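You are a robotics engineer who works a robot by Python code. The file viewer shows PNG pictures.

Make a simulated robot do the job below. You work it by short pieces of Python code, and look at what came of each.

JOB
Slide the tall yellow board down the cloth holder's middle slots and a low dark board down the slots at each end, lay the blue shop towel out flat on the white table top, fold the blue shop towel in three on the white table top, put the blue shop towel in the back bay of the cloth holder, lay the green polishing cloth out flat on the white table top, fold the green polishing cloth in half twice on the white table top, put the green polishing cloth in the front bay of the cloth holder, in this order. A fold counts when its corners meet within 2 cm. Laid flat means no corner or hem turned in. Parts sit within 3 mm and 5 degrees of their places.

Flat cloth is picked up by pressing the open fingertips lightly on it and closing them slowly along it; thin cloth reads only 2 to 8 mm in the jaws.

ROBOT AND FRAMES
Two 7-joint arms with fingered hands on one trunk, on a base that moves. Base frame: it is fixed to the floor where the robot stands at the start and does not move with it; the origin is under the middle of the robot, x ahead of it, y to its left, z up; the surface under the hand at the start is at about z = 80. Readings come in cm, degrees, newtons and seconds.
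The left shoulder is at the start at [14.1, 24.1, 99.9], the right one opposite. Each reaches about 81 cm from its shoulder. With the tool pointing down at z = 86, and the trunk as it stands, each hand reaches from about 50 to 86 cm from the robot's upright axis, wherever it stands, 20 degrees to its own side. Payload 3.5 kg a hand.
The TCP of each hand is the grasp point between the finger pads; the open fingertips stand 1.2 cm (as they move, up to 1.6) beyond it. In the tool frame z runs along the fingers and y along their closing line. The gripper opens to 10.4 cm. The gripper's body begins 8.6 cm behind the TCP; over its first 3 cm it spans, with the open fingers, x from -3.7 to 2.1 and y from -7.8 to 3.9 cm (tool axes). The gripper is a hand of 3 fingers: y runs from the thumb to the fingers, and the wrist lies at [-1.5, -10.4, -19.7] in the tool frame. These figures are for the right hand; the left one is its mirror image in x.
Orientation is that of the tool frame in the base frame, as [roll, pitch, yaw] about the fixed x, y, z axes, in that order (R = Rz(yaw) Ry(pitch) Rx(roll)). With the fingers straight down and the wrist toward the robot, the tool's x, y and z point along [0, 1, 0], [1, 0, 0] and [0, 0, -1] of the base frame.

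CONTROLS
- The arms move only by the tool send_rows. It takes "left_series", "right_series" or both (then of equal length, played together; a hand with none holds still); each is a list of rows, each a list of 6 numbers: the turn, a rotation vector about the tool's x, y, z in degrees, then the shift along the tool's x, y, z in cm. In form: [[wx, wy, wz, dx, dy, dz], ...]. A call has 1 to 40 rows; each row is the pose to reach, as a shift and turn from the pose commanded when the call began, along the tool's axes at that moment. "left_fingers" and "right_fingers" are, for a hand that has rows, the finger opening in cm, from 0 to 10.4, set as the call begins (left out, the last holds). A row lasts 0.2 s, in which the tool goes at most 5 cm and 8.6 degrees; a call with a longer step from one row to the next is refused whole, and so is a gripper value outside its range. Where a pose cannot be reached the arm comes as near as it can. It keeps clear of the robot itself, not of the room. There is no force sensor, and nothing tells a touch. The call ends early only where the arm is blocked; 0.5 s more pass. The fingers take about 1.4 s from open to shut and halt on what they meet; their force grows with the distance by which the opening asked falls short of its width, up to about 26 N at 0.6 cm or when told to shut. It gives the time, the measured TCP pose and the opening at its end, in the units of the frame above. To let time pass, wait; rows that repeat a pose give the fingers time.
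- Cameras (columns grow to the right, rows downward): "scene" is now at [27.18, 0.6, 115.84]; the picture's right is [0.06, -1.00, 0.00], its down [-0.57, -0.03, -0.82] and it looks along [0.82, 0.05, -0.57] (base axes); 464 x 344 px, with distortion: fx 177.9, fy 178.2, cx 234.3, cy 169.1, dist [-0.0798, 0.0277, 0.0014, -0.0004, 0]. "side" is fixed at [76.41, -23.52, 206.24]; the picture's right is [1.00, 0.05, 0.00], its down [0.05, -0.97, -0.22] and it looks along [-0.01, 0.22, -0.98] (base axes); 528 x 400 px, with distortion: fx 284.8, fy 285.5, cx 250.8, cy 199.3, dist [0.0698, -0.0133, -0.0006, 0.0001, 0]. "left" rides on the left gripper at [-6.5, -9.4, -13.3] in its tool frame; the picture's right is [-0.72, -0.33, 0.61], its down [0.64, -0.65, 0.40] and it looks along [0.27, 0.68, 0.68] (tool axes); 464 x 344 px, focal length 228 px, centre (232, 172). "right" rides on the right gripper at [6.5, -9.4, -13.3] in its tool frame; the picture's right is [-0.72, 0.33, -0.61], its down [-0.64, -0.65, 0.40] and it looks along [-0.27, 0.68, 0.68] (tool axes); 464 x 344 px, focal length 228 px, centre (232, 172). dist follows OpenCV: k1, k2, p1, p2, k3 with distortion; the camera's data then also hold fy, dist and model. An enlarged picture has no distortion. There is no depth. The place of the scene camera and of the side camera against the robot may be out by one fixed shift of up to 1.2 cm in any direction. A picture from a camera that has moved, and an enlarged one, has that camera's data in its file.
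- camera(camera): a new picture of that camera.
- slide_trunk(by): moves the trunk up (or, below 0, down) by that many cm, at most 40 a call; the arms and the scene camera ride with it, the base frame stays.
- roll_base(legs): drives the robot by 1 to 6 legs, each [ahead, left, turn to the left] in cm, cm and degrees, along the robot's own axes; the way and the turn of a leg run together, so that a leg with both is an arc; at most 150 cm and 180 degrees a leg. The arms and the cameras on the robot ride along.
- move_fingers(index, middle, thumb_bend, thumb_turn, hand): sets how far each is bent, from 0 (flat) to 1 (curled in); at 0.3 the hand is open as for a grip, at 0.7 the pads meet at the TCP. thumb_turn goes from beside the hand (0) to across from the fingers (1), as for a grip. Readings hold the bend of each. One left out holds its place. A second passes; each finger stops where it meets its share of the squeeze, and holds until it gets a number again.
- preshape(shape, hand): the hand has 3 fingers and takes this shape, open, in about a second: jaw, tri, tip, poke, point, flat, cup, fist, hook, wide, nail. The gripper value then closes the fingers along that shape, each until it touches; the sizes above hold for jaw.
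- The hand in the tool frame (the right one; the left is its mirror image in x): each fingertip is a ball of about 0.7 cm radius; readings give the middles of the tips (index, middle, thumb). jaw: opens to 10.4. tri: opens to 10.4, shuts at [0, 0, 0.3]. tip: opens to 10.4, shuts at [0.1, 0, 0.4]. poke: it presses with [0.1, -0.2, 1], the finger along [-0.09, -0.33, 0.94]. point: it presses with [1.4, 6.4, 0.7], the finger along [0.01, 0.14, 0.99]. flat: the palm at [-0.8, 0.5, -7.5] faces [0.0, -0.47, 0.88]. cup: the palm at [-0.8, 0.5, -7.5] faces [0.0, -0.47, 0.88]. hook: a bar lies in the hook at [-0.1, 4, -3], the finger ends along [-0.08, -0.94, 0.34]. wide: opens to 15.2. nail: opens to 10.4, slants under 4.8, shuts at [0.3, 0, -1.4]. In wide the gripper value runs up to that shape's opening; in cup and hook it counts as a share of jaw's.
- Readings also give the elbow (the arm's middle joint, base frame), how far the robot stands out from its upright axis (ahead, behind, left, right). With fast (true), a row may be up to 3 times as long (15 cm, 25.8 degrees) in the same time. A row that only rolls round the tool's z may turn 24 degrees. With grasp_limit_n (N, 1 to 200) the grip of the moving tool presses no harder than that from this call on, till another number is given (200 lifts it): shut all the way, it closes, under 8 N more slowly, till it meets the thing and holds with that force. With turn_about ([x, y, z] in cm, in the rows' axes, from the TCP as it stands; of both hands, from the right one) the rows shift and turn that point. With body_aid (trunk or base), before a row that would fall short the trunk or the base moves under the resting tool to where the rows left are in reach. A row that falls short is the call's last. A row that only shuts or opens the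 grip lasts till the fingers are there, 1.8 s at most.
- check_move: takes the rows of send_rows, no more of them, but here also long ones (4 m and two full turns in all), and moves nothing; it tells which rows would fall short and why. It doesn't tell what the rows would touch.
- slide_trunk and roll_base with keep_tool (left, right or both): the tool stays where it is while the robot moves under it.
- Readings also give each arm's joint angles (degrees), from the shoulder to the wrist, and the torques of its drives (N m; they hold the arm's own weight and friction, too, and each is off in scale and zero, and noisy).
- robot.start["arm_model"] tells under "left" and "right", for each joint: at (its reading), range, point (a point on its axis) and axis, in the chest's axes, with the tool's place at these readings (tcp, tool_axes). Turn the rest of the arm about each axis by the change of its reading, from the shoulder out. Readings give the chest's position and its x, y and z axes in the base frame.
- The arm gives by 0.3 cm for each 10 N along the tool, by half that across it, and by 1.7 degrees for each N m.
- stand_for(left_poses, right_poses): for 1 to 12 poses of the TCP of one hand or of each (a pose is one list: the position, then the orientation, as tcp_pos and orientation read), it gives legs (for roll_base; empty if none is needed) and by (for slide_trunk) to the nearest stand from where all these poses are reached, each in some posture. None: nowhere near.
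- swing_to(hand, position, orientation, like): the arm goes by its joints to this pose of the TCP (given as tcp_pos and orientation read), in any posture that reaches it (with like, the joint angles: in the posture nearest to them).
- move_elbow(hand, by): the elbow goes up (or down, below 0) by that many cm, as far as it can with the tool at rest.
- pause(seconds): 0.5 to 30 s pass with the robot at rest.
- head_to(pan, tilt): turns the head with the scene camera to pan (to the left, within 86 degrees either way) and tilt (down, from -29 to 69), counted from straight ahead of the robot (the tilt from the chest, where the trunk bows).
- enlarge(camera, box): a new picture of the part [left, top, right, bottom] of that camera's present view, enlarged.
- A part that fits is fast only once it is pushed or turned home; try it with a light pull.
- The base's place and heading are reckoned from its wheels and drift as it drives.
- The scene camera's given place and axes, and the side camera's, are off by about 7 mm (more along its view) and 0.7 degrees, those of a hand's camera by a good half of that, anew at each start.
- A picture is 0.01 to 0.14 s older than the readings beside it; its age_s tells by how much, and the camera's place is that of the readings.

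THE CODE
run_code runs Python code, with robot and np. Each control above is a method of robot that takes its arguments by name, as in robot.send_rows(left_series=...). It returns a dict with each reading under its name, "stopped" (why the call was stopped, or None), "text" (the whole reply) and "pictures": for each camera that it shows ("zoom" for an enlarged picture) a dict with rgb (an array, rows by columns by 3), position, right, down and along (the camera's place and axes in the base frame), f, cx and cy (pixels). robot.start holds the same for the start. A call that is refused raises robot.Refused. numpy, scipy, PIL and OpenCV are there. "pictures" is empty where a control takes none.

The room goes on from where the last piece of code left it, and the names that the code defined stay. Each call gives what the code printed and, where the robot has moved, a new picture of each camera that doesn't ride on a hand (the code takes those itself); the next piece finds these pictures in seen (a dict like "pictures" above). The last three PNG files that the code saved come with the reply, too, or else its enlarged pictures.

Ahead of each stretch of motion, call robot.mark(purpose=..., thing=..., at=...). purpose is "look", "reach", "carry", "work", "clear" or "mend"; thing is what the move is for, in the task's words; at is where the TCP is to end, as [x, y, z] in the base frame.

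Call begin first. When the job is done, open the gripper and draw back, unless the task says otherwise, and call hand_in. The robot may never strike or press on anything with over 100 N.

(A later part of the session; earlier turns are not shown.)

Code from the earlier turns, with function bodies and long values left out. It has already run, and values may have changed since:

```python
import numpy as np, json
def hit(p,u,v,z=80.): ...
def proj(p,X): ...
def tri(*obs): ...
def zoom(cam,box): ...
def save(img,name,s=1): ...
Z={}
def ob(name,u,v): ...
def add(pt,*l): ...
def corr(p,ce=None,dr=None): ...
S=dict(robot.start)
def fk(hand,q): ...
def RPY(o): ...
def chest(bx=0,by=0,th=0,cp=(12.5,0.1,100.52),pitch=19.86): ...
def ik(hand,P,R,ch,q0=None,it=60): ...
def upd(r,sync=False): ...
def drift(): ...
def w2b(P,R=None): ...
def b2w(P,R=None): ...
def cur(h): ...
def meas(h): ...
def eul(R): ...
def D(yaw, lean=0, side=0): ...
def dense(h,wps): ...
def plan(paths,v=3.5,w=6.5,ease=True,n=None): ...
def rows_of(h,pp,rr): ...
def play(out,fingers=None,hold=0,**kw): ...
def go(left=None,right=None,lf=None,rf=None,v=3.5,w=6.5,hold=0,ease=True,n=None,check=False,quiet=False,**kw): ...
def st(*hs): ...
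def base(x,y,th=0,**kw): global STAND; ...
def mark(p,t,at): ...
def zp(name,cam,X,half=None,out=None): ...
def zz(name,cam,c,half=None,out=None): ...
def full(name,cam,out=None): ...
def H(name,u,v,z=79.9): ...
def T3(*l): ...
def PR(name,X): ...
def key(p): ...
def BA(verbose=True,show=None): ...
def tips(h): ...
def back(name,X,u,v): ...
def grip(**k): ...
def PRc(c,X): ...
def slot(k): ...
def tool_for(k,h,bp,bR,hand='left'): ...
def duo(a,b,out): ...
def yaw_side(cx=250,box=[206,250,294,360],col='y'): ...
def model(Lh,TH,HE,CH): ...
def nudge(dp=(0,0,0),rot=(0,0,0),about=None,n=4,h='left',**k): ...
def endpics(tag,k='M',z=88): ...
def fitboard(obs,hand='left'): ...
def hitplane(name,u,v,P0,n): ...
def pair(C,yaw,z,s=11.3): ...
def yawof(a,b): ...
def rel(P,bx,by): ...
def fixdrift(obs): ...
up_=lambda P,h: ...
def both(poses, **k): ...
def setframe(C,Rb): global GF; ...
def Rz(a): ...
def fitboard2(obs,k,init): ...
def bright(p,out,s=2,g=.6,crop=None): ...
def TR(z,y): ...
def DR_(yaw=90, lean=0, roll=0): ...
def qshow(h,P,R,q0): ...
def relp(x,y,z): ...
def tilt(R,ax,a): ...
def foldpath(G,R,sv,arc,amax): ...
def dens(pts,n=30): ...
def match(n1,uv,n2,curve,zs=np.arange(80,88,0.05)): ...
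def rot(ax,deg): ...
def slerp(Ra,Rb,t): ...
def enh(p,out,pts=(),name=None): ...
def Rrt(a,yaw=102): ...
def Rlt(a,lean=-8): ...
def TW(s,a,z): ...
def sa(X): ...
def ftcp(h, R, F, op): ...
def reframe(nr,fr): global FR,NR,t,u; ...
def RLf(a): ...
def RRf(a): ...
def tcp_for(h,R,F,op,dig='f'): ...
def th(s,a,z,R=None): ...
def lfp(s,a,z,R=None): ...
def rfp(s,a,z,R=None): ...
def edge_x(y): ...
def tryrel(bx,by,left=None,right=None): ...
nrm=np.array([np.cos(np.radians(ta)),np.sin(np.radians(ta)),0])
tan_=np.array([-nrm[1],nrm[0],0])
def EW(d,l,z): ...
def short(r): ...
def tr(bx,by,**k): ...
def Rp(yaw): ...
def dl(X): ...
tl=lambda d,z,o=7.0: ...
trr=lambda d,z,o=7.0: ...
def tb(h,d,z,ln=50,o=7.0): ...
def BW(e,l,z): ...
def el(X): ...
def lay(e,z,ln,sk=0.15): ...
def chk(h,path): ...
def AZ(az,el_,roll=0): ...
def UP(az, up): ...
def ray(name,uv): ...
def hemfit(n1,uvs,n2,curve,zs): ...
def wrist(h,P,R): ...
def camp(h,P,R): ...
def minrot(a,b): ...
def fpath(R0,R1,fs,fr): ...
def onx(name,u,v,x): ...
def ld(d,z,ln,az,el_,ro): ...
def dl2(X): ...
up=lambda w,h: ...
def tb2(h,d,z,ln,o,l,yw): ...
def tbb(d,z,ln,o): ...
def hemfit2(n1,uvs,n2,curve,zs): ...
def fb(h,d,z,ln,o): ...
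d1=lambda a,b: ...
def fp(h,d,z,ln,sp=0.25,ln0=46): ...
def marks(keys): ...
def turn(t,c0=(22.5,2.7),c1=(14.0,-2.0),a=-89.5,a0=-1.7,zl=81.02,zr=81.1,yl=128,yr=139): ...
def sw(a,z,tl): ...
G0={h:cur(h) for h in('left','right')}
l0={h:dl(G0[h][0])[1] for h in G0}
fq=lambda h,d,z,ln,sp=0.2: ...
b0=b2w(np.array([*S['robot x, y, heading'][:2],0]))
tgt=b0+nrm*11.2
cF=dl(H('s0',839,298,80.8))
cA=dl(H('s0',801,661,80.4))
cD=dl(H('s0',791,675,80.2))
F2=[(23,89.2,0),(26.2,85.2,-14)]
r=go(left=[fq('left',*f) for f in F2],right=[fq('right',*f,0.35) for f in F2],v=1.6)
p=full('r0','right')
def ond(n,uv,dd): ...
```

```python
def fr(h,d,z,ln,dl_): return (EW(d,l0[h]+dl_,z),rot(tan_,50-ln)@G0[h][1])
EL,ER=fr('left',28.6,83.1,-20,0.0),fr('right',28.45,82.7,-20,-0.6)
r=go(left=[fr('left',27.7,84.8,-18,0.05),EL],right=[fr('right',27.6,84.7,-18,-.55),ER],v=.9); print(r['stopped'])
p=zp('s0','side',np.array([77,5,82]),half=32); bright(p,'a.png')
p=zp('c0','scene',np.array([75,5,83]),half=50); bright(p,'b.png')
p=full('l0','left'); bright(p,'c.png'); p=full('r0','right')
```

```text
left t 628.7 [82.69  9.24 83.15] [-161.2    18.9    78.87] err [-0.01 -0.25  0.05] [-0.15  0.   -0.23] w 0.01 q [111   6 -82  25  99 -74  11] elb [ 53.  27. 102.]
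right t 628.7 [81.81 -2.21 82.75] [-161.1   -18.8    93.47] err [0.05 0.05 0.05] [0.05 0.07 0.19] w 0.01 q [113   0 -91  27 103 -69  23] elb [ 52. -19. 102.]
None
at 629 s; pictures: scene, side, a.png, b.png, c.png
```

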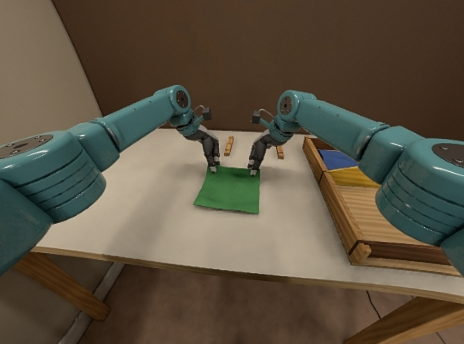

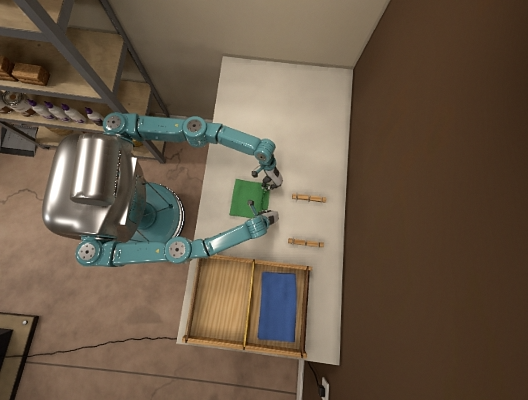

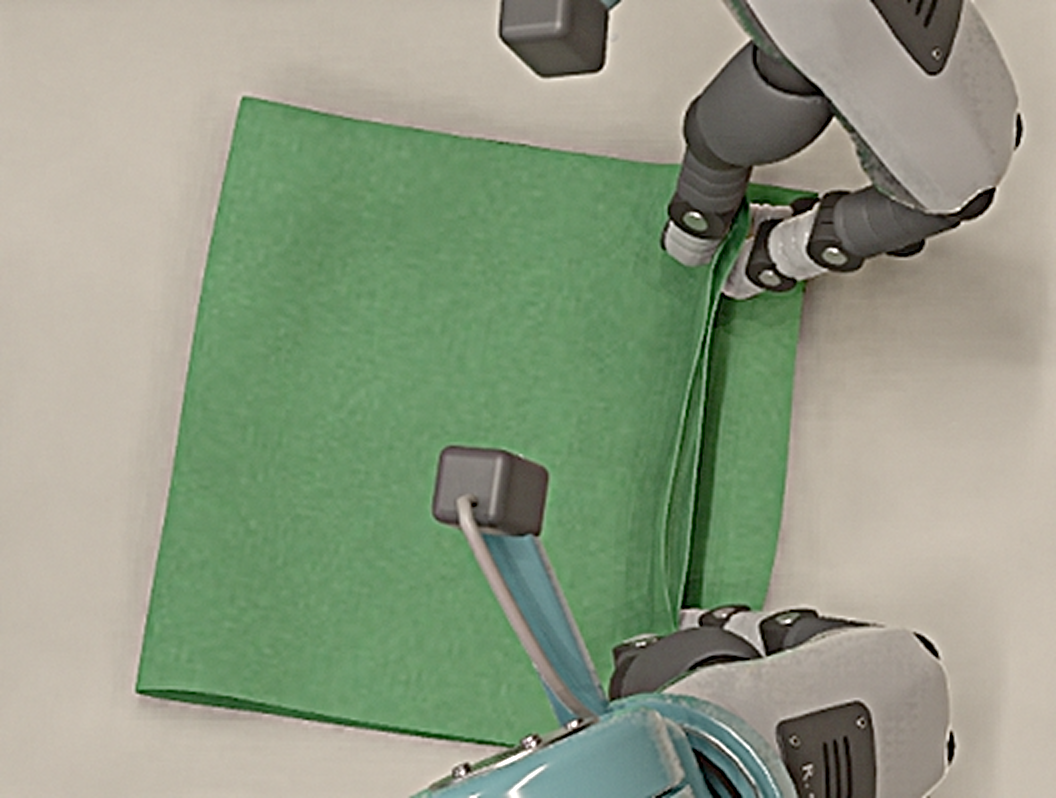

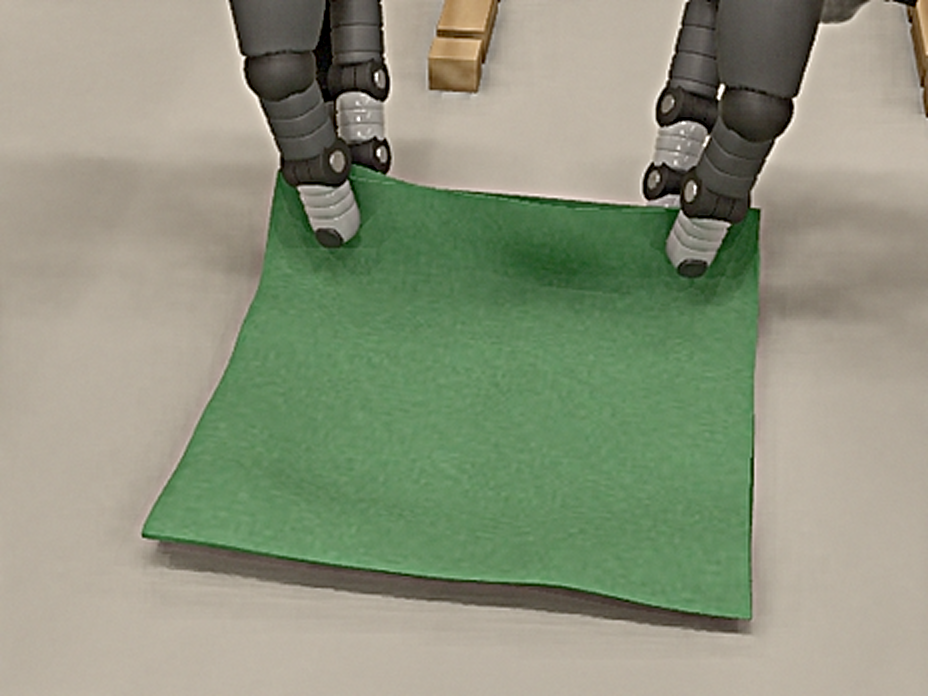

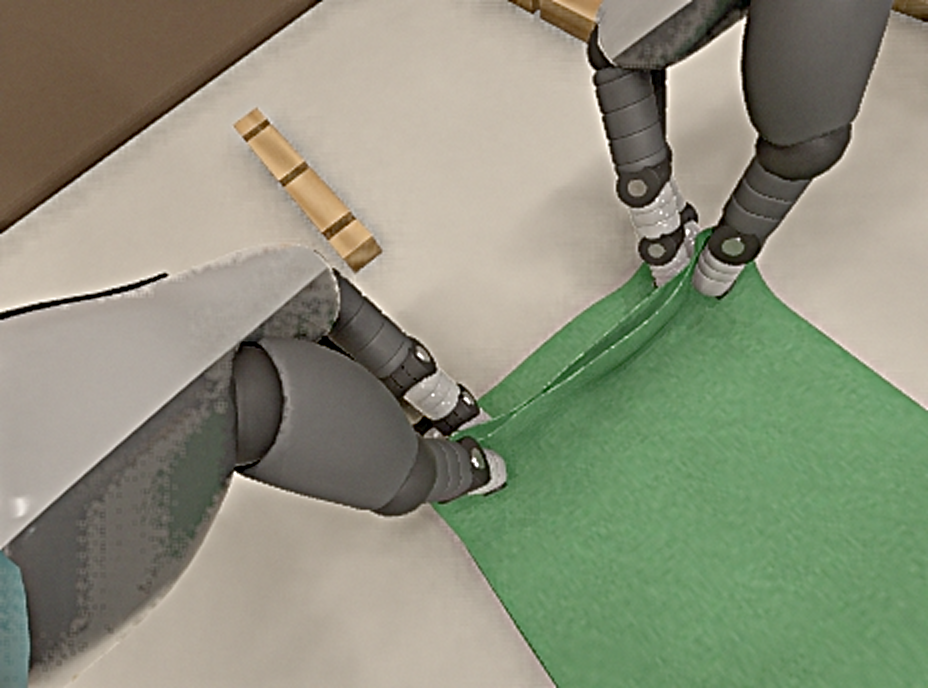

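```python
print('crease',dl2(T3(('s0',243,97),('c0',142,537))[0]),dl2(T3(('s0',136,690),('c0',751,619))[0]),'held R',ond('c0',(760,209),28.7))
mark('clear','green polishing cloth',ER[0]+[1,0,5])
r=go(left=[(EL[0]+d1(.35,.7),EL[1])],right=[(ER[0]+d1(.4,.8),ER[1])],lf=7,rf=7,n=4,ease=False,quiet=True); print(r['stopped'])
p=zp('s0','side',np.array([77,5,82]),half=32); bright(p,'a.png')
p=zp('c0','scene',np.array([75,5,83]),half=50); bright(p,'b.png')
p=full('l0','left'); bright(p,'c.png')
```

```text
crease [14.6  6.6 81. ] [ 13.8 -10.2  80.5] held R [ 28.7  -10.44  83.49]
None
at 631 s; pictures: scene, side, a.png, b.png, c.png
```

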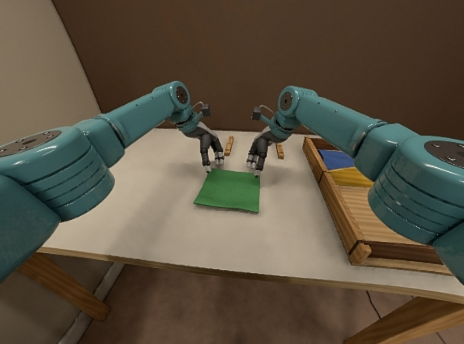

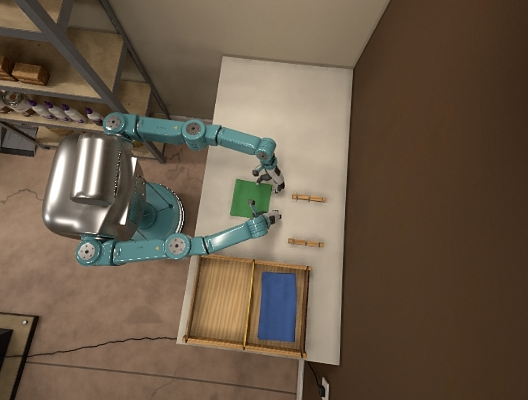

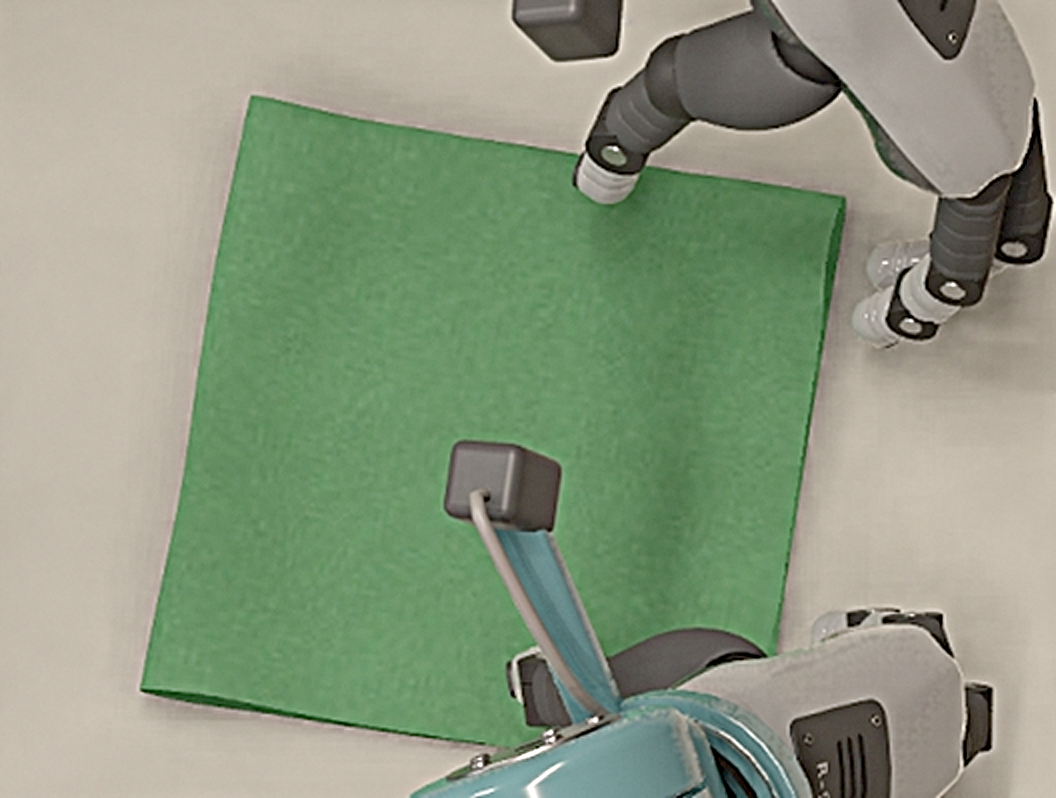

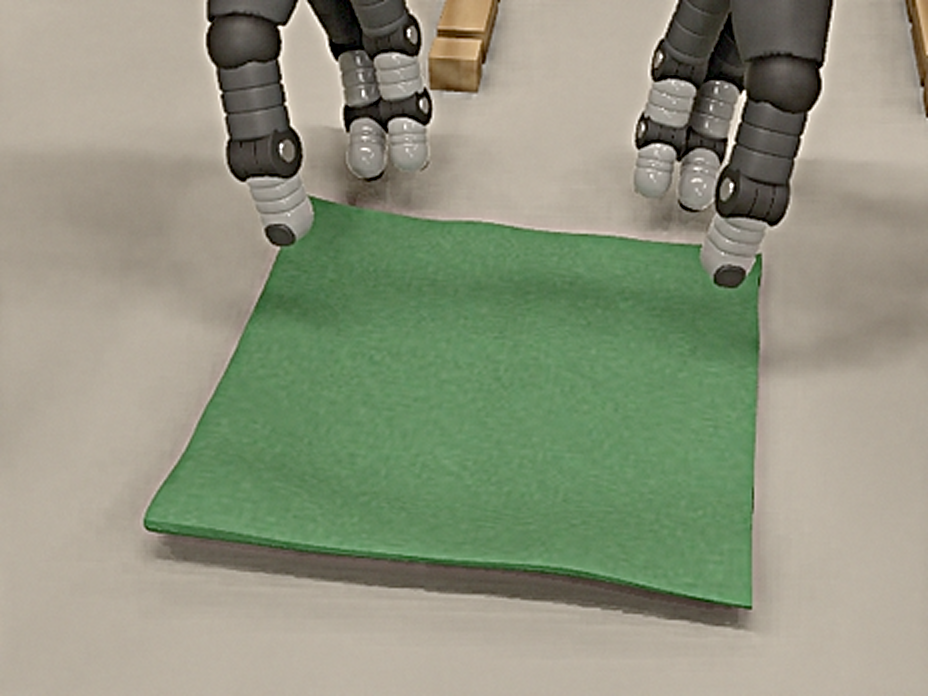

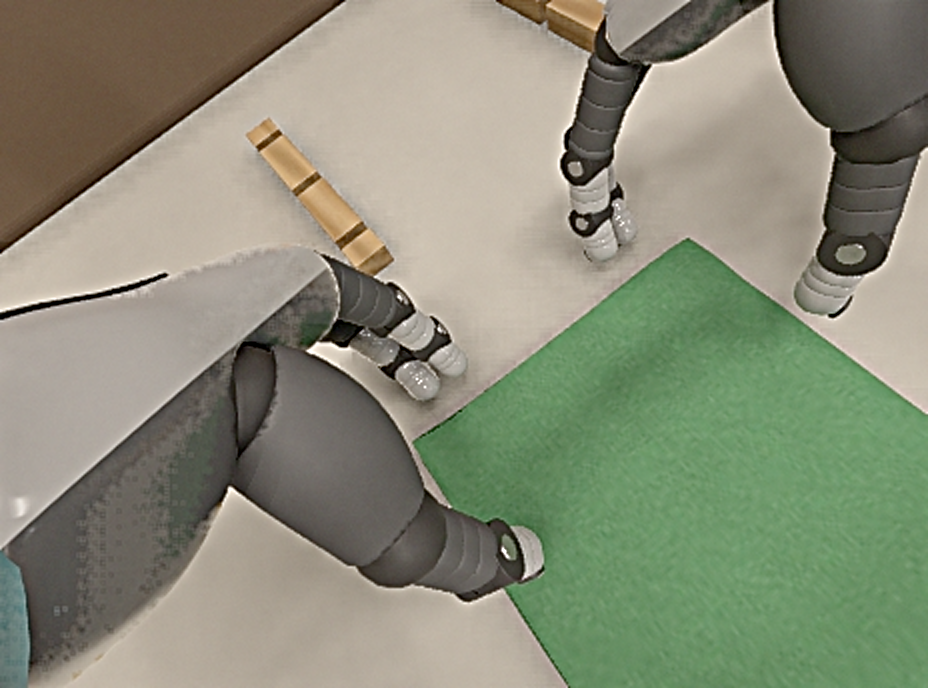

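```python
HL,HR=(EW(31.5,2.8,87),D(62.2)),(EW(31.5,-7.0,87),D(110.2))
Pl,Rl_=cur('left'); Pr,Rr_=cur('right')
r=go(left=[(Pl+d1(.2,1.8),slerp(Rl_,HL[1],.15)),HL],right=[(Pr+d1(.2,1.8),slerp(Rr_,HR[1],.15)),HR],v=2.2); print(r['stopped'])
mark('reach','green polishing cloth',EW(20.5,-7,81.5))
r=base(-2.1,2.9,0); print(r['stopped'])
p=zp('s0','side',np.array([77,5,82]),half=32); bright(p,'a.png')
p=zp('s2','side',EW(30,-10,80.5),half=10); enh(p,'b.png')
p=zp('c0','scene',np.array([80,5,82]),half=45); bright(p,'c.png')
```

```text
left t 632.3 [85.37  8.69 86.97] [-179.7     0.1    62.27] err [-0.18 -0.02 -0.03] [0.05 0.31 0.07] w 6.86 q [116  14 -90  50  87 -60  12] elb [ 52.  31. 104.]
right t 632.3 [84.81 -1.09 87.09] [179.9    0.   110.47] err [-0.09 -0.02  0.09] [ 0.03 -0.09  0.27] w 6.94 q [ 120    2 -100   42   91  -57   21] elb [ 52. -19. 105.]
None
base [-2.79, 3.09, -0.4] chest [9.33, 2.88, 100.8]
None
at 634 s; pictures: scene, side, a.png, b.png, c.png
```

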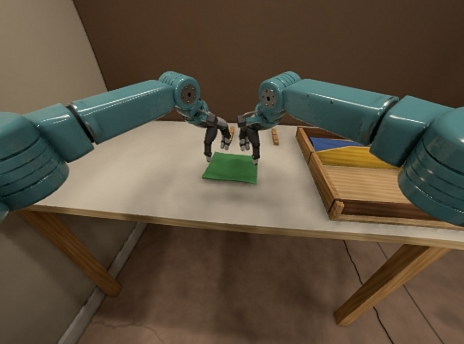

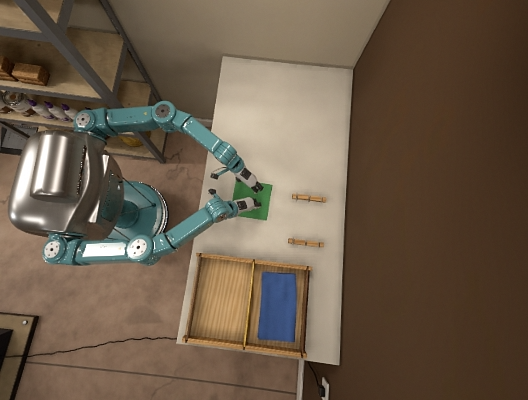

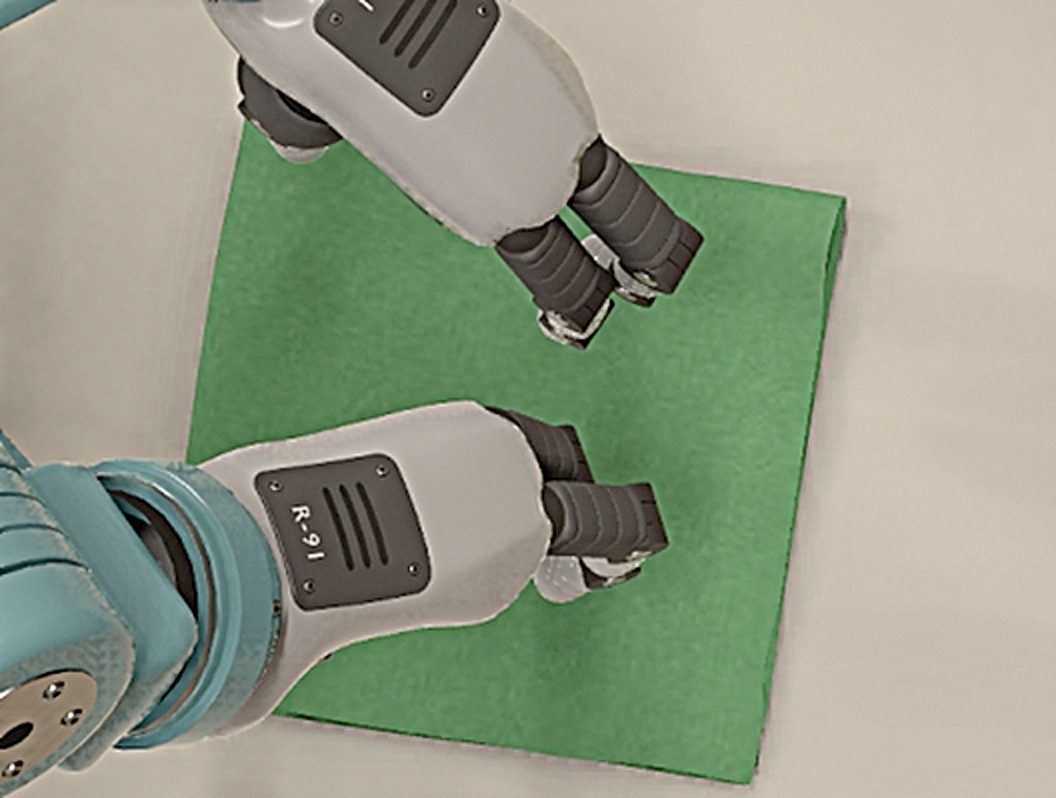

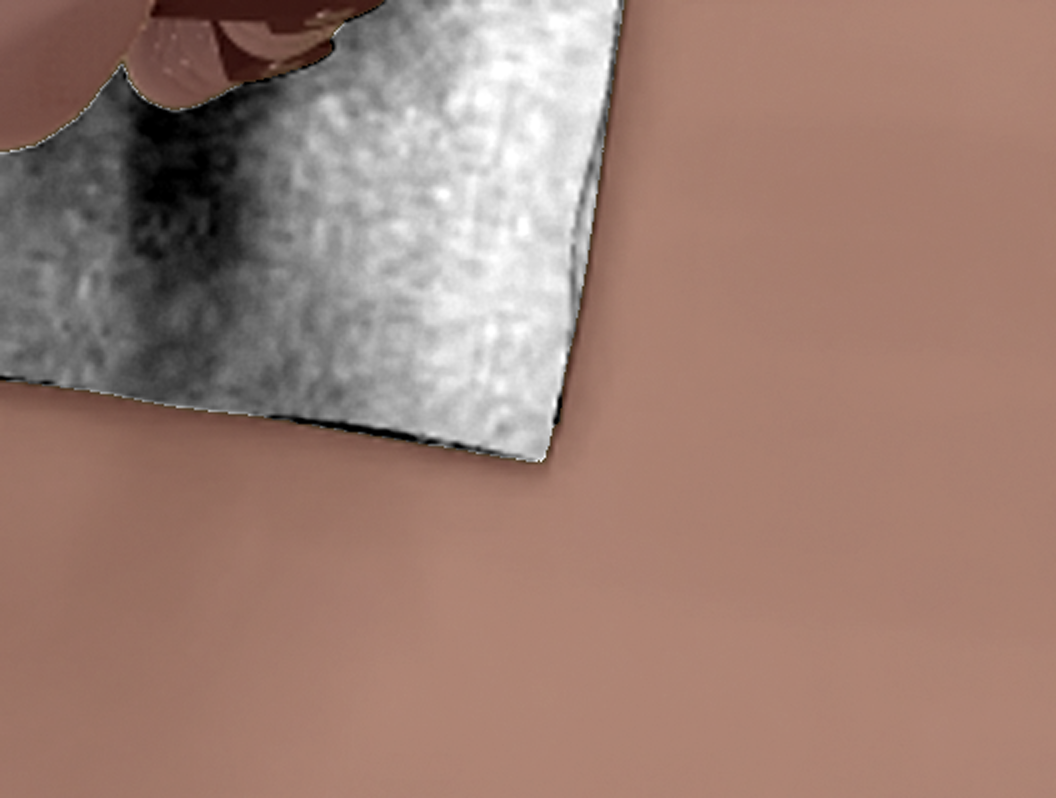

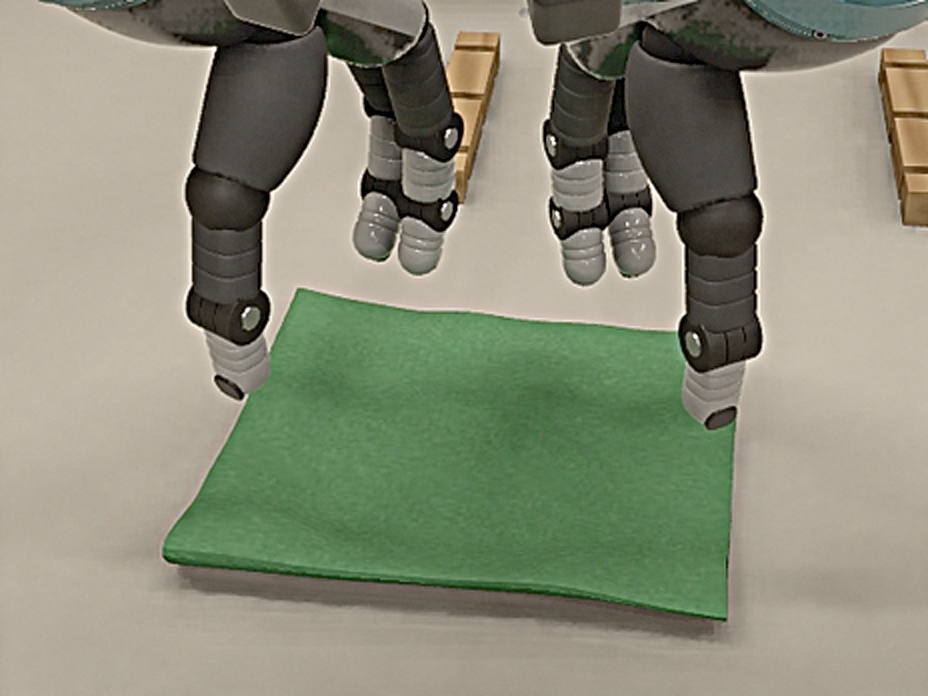

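```python
print('C',dl2(H('s2',543,460,80.8)),'A',dl2(H('s2',560,422,80.4)),'far crease',dl2(H('s0',847,198,81.5)))
La,Lb=(EW(23.0,2.3,81.25),D(61.2)),(EW(5.0,2.3,81.2),D(63.2))
Ra,Rb=(EW(22.6,-6.8,81.35),D(109.2)),(EW(5.0,-6.8,81.35),D(111.2))
r=go(left=[up(La,2.5),La,Lb],right=[up(Ra,2.5),Ra,Rb],check=True)
if r['text'].startswith('every row'):
    r=go(left=[up(La,2.5),La],right=[up(Ra,2.5),Ra],lf=5.5,rf=5.5,v=1.8); print(r['stopped'])
    for h in('left','right'): print([dl2(t) for t in tips(h)])
    mark('carry','green polishing cloth',Rb[0])
    mid=lambda a,b,t:(a[0]*(1-t)+b[0]*t,slerp(a[1],b[1],t))
    r=go(left=[mid(La,Lb,.3)],right=[mid(Ra,Rb,.3)],v=1.3); print(r['stopped'])
    for h in('left','right'): print([dl2(t) for t in tips(h)])
    p=zp('s0','side',np.array([72,5,82]),half=32); bright(p,'a.png')
    p=zp('c0','scene',np.array([70,5,82]),half=50); bright(p,'b.png')
```

```text
C [ 30.5 -10.9  80.8] A [ 30.7 -10.3  80.4] far crease [31.4  5.4 81.5]
check 9 every row is in reach
left fingertips at the last pose, as now bent (base frame): [[61.6, 9.7, 80.7], [62.3, 11.2, 80.7], [54.2, 13.8, 80.8]]
right fingertips at the last pose, as now bent (base frame): [[61.4, 5.1, 80.9], [62.1, 3.5, 80.9], [53.8, 1.2, 81.0]]
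left t 635.2 [76.91  8.73 81.44] [179.7    0.1   61.17] err [-0.12 -0.04  0.19] [-0.23 -0.21 -0.03] w 5.42 q [110   8 -87  38  87 -54   2] elb [ 42.  28. 100.]
right t 635.2 [75.83 -0.23 81.38] [179.8    0.1  109.27] err [-0.2   0.05  0.03] [-0.03 -0.22  0.07] w 5.41 q [112  -6 -98  27  90 -52  14] elb [ 41. -15. 101.]
None
[array([25.8,  0.3, 81. ]), array([26.4,  1.8, 81. ]), array([19.7,  3.7, 81.2])]
[array([25.3, -4.9, 81. ]), array([26. , -6.4, 80.9]), array([19.2, -8.2, 81.1])]
left t 636.7 [71.6   9.05 81.46] [179.4    0.    61.77] err [-0.05 -0.08  0.23] [-0.28 -0.53 -0.03] w 5.59 q [112  22 -93  68  79 -54  24] elb [ 40.  36. 101.]
right t 636.7 [70.52  0.05 81.38] [179.9    0.1  109.77] err [-0.25 -0.01  0.03] [-0.06 -0.13 -0.03] w 5.51 q [ 118    8 -103   61   80  -52   39] elb [ 41. -23. 104.]
None
[array([20.4,  0.3, 81.1]), array([21.1,  1.7, 81.1]), array([14.4,  3.8, 81.1])]
[array([20., -5., 81.]), array([20.7, -6.4, 81. ]), array([13.9, -8.3, 81.1])]
at 637 s; pictures: scene, side, a.png, b.png
```

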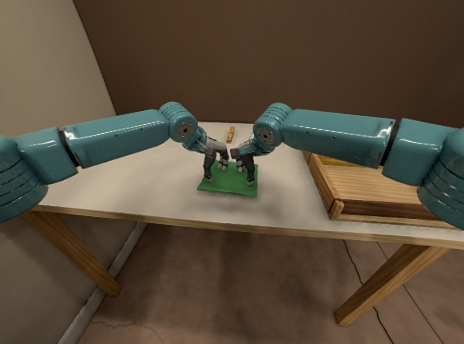

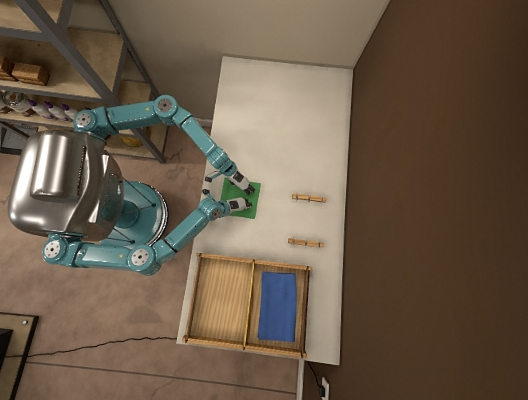

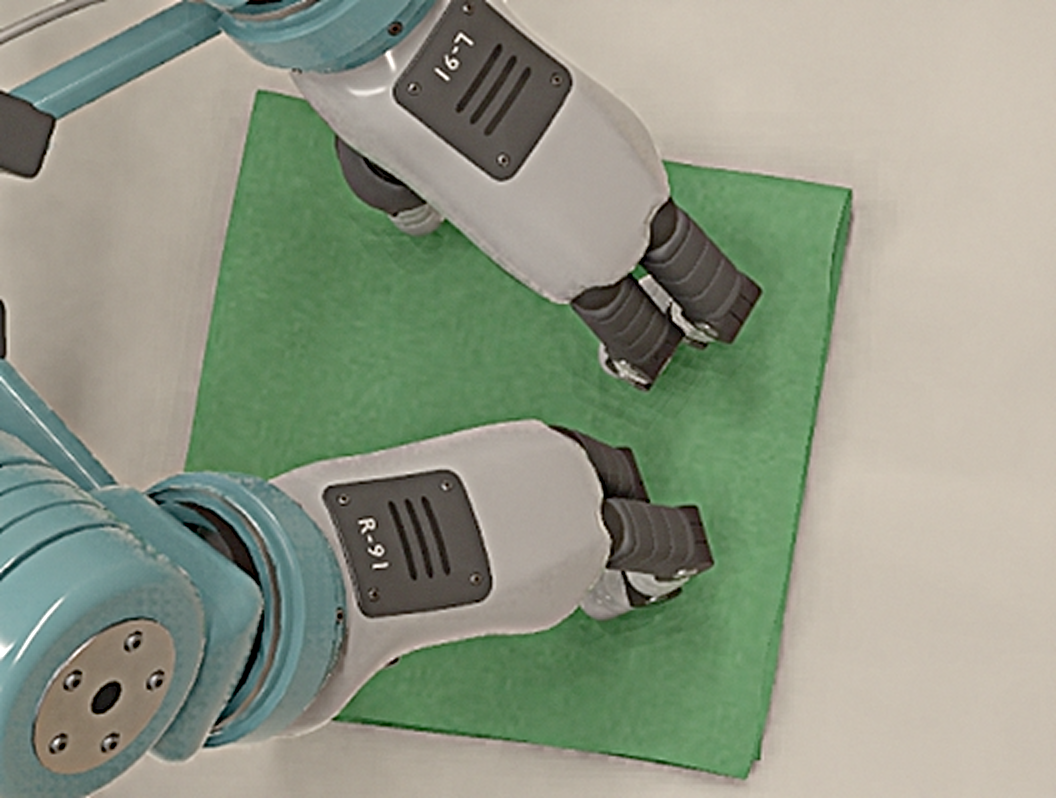

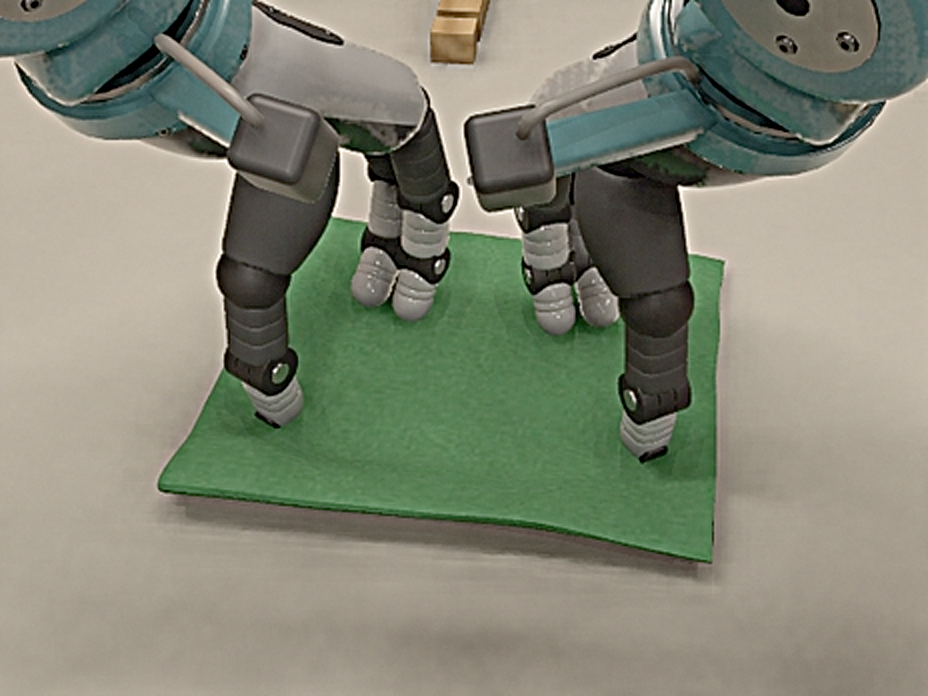

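```python
print('crease',dl2(T3(('s0',257,90),('c0',159,488))[0]),dl2(H('c0',712,561,80.7)),'C',dl2(H('s0',747,779,80.8)),'A',dl2(H('s0',761,759,80.4)))
Lb=(EW(4.9,2.3,81.2),D(63.7)); Rb=(EW(5.4,-6.8,81.35),D(111.7))
r=go(left=[Lb],right=[Rb],v=1.6); print(r['stopped'])
for h in('left','right'): print([dl2(t) for t in tips(h)])
p=zp('s0','side',np.array([59,6,82]),half=32); bright(p,'a.png')
p=zp('c0','scene',np.array([56,6,81]),half=50); bright(p,'b.png')
p=full('r0','right'); bright(p,'c.png')
```

```text
crease [ 9.5  6.6 81.2] [  8.5 -10.1  80.7] C [ 25.  -10.9  80.8] A [ 25.4 -10.3  80.4]
left t 639.7 [59.01  9.93 81.33] [179.7    0.    63.37] err [ 0.03 -0.04  0.13] [-0.13 -0.27 -0.33] w 5.51 q [116  37 -96 108  65 -62  54] elb [ 37.  43. 103.]
right t 639.7 [58.83  0.91 81.31] [179.9   -0.2  111.77] err [-0.04  0.06 -0.04] [ 0.22 -0.02  0.07] w 5.54 q [ 122   19 -104   98   67  -59   66] elb [ 40. -29. 106.]
None
[array([ 7.9,  0.4, 80.9]), array([ 8.5,  2. , 80.9]), array([ 1.6,  3.7, 81.1])]
[array([ 8.2, -4.8, 81. ]), array([ 8.9, -6.3, 81. ]), array([ 2. , -8.3, 81. ])]
at 640 s; pictures: scene, side, a.png, b.png, c.png
```

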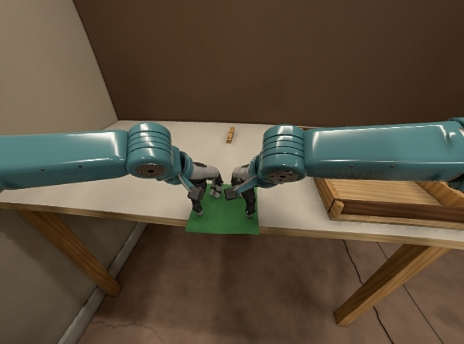

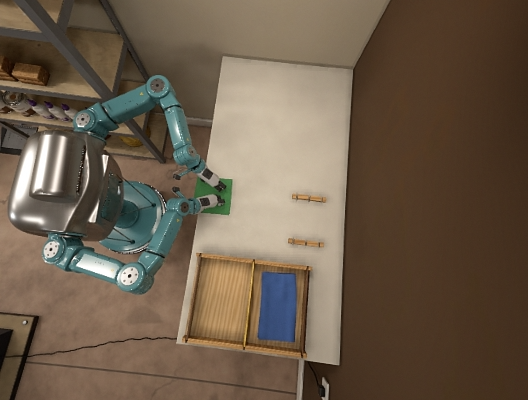

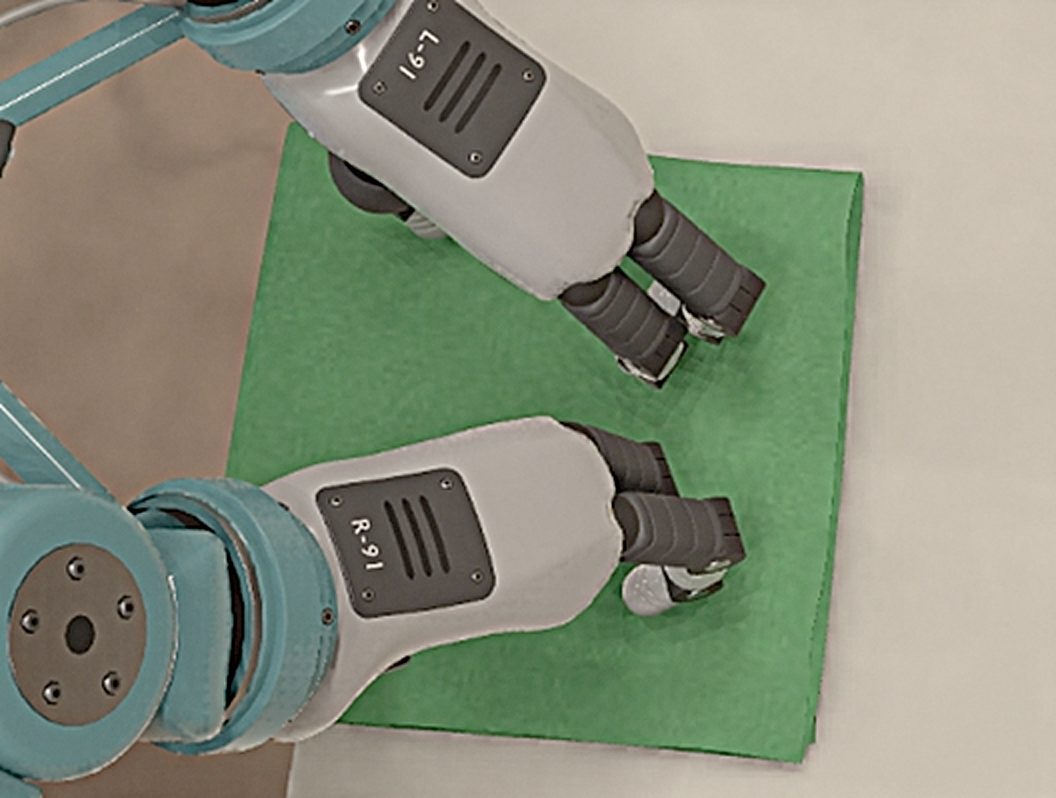

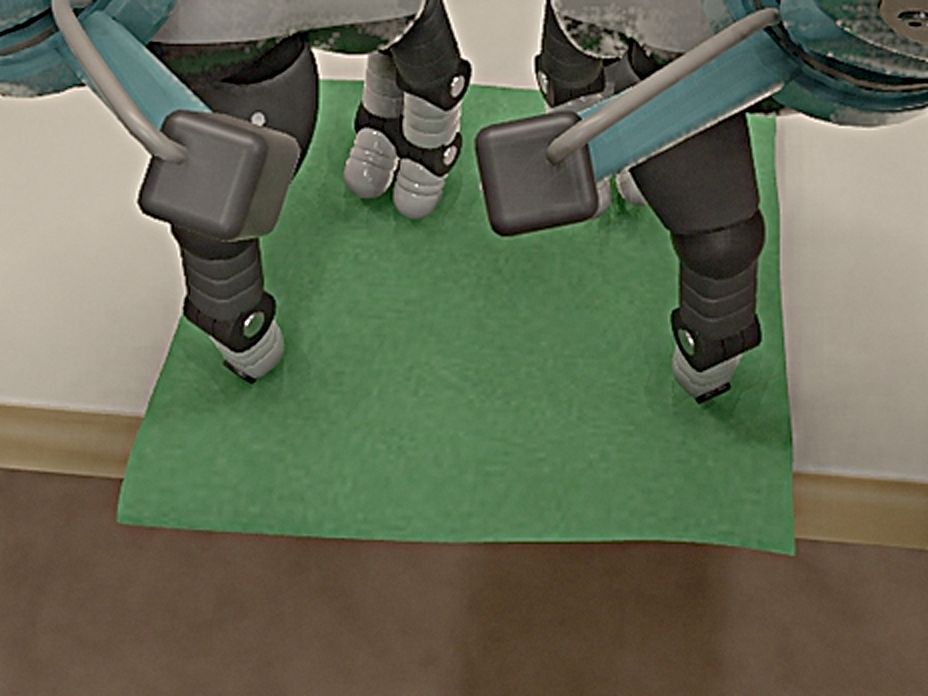

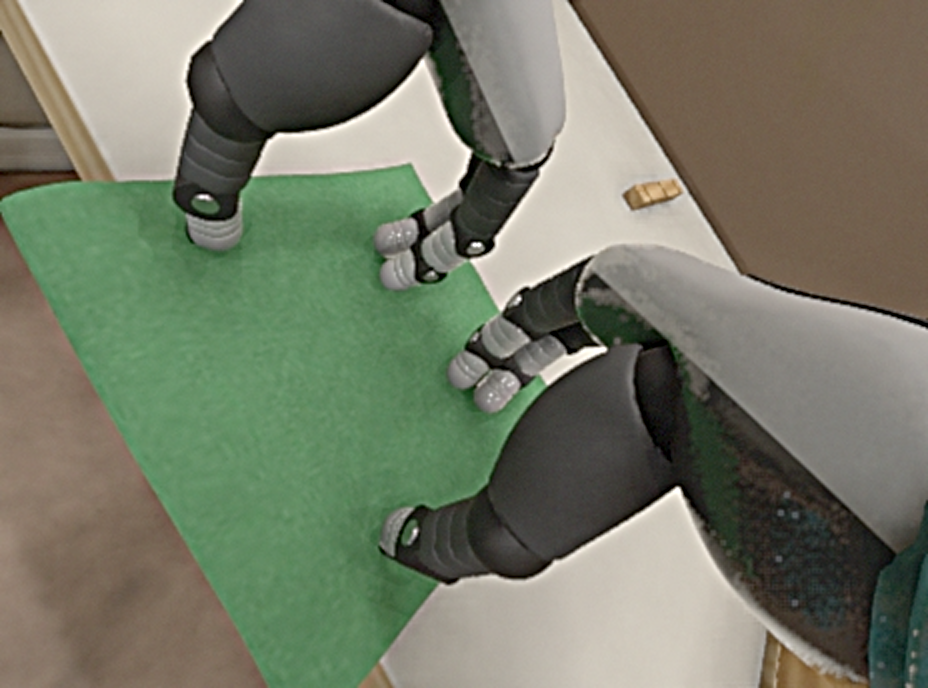

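```python
print('crease',dl2(T3(('s0',289,124),('c0',117,522))[0]),dl2(H('c0',795,555,80)))
lL,lR,yw=3.5,-7.6,20
TP=[tbb(*t,5.5) for t in [(-1.5,83.6,14),(-5.4,81.6,29),(-5.5,78.4,42),(-4,77.0,49),(-1.4,77.0,50)]]
pl=[up(Lb,2.2)]+[t[0] for t in TP]; pr=[up(Rb,2.2)]+[t[1] for t in TP]
r=go(left=pl,right=pr,check=True)
if r['text'].startswith('every row'):
    mark('reach','green polishing cloth',pr[-1][0])
    r=go(left=pl,right=pr,v=1.8,w=5); print(r['stopped'])
    for h in('left','right'): print([dl2(t) for t in tips(h)])
    p=zp('l1','left',EW(-1.5,lL,79),half=70); bright(p,'a.png')
    p=zp('r1','right',EW(-1.5,lR,79),half=70); bright(p,'b.png')
    p=zp('s0','side',np.array([59,6,82]),half=32); bright(p,'c.png')
```

```text
crease [-3.1  6.2 79.5] [ -2.8 -10.6  80. ]
check 11 left hand would fall short: row 7, 8 (row 7: joint 4 at its end (1 is at the shoulder); short by 0.6 cm and 3.0 degrees; another posture of the arm reaches the last pose; with body_aid the robot looks for a place from which the rows are in reach)
left fingertips at the last pose, as now bent (base frame): [[55.7, 11.2, 82.2], [56.4, 12.7, 82.2], [51.8, 13.4, 76.9]]
right fingertips at the last pose, as now bent (base frame): [[55.5, 4.3, 82.1], [56.1, 2.7, 82.2], [51.3, 2.4, 76.9]]
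at 640 s; pictures: scene, side
```

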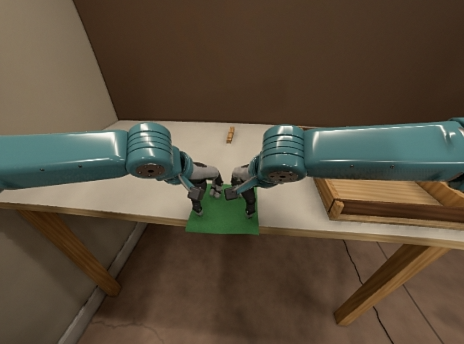

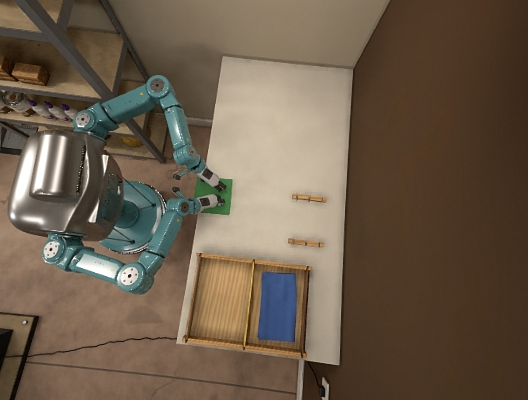

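```python
TP=[tbb(*t,5.5) for t in [(-1.5,83.6,14),(-4.9,81.4,27),(-5.0,78.2,39),(-3.7,76.8,47),(-1.4,76.8,50)]]
pl=[up(Lb,2.2)]+[t[0] for t in TP]; pr=[up(Rb,2.2)]+[t[1] for t in TP]
r=go(left=pl,right=pr,check=True,v=1.8,w=5)
if r['text'].startswith('every row'):
    mark('reach','green polishing cloth',pr[-1][0])
    r=go(left=pl,right=pr,v=1.8,w=5); print(r['stopped'])
    for h in('left','right'): print([dl2(t) for t in tips(h)])
    p=zp('l1','left',EW(-1.5,lL,79),half=70); bright(p,'a.png')
    p=zp('r1','right',EW(-1.5,lR,79),half=70); bright(p,'b.png')
    p=zp('s0','side',np.array([59,6,82]),half=32); bright(p,'c.png')
```

```text
check 15 every row is in reach
left fingertips at the last pose, as now bent (base frame): [[55.7, 11.2, 82.0], [56.4, 12.7, 82.0], [51.8, 13.4, 76.7]]
right fingertips at the last pose, as now bent (base frame): [[55.5, 4.3, 81.9], [56.1, 2.7, 82.0], [51.3, 2.4, 76.7]]
left t 644.0 [54.47 10.8  79.57] [129.9   -0.1   66.27] err [-0.21  0.05 -0.12] [ 0.05 -0.13  0.07] w 5.52 q [  87   52 -104  134  -35  -65  102] elb [30. 49. 91.]
right t 644.0 [54.05  1.06 79.64] [130.2   -0.2  106.47] err [ 0.01 -0.03 -0.05] [0.14 0.25 0.27] w 5.52 q [ 109   18 -125  126  -18  -94  118] elb [ 40. -28.  98.]
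None
[array([ 2.6,  1.5, 82. ]), array([ 3.2,  3. , 82. ]), array([-1.6,  3.6, 76.7])]
[array([ 2.7, -5.5, 82. ]), array([ 3.3, -7.1, 82. ]), array([-1.3, -7.6, 76.8])]
at 644 s; pictures: scene, side, a.png, b.png, c.png
```

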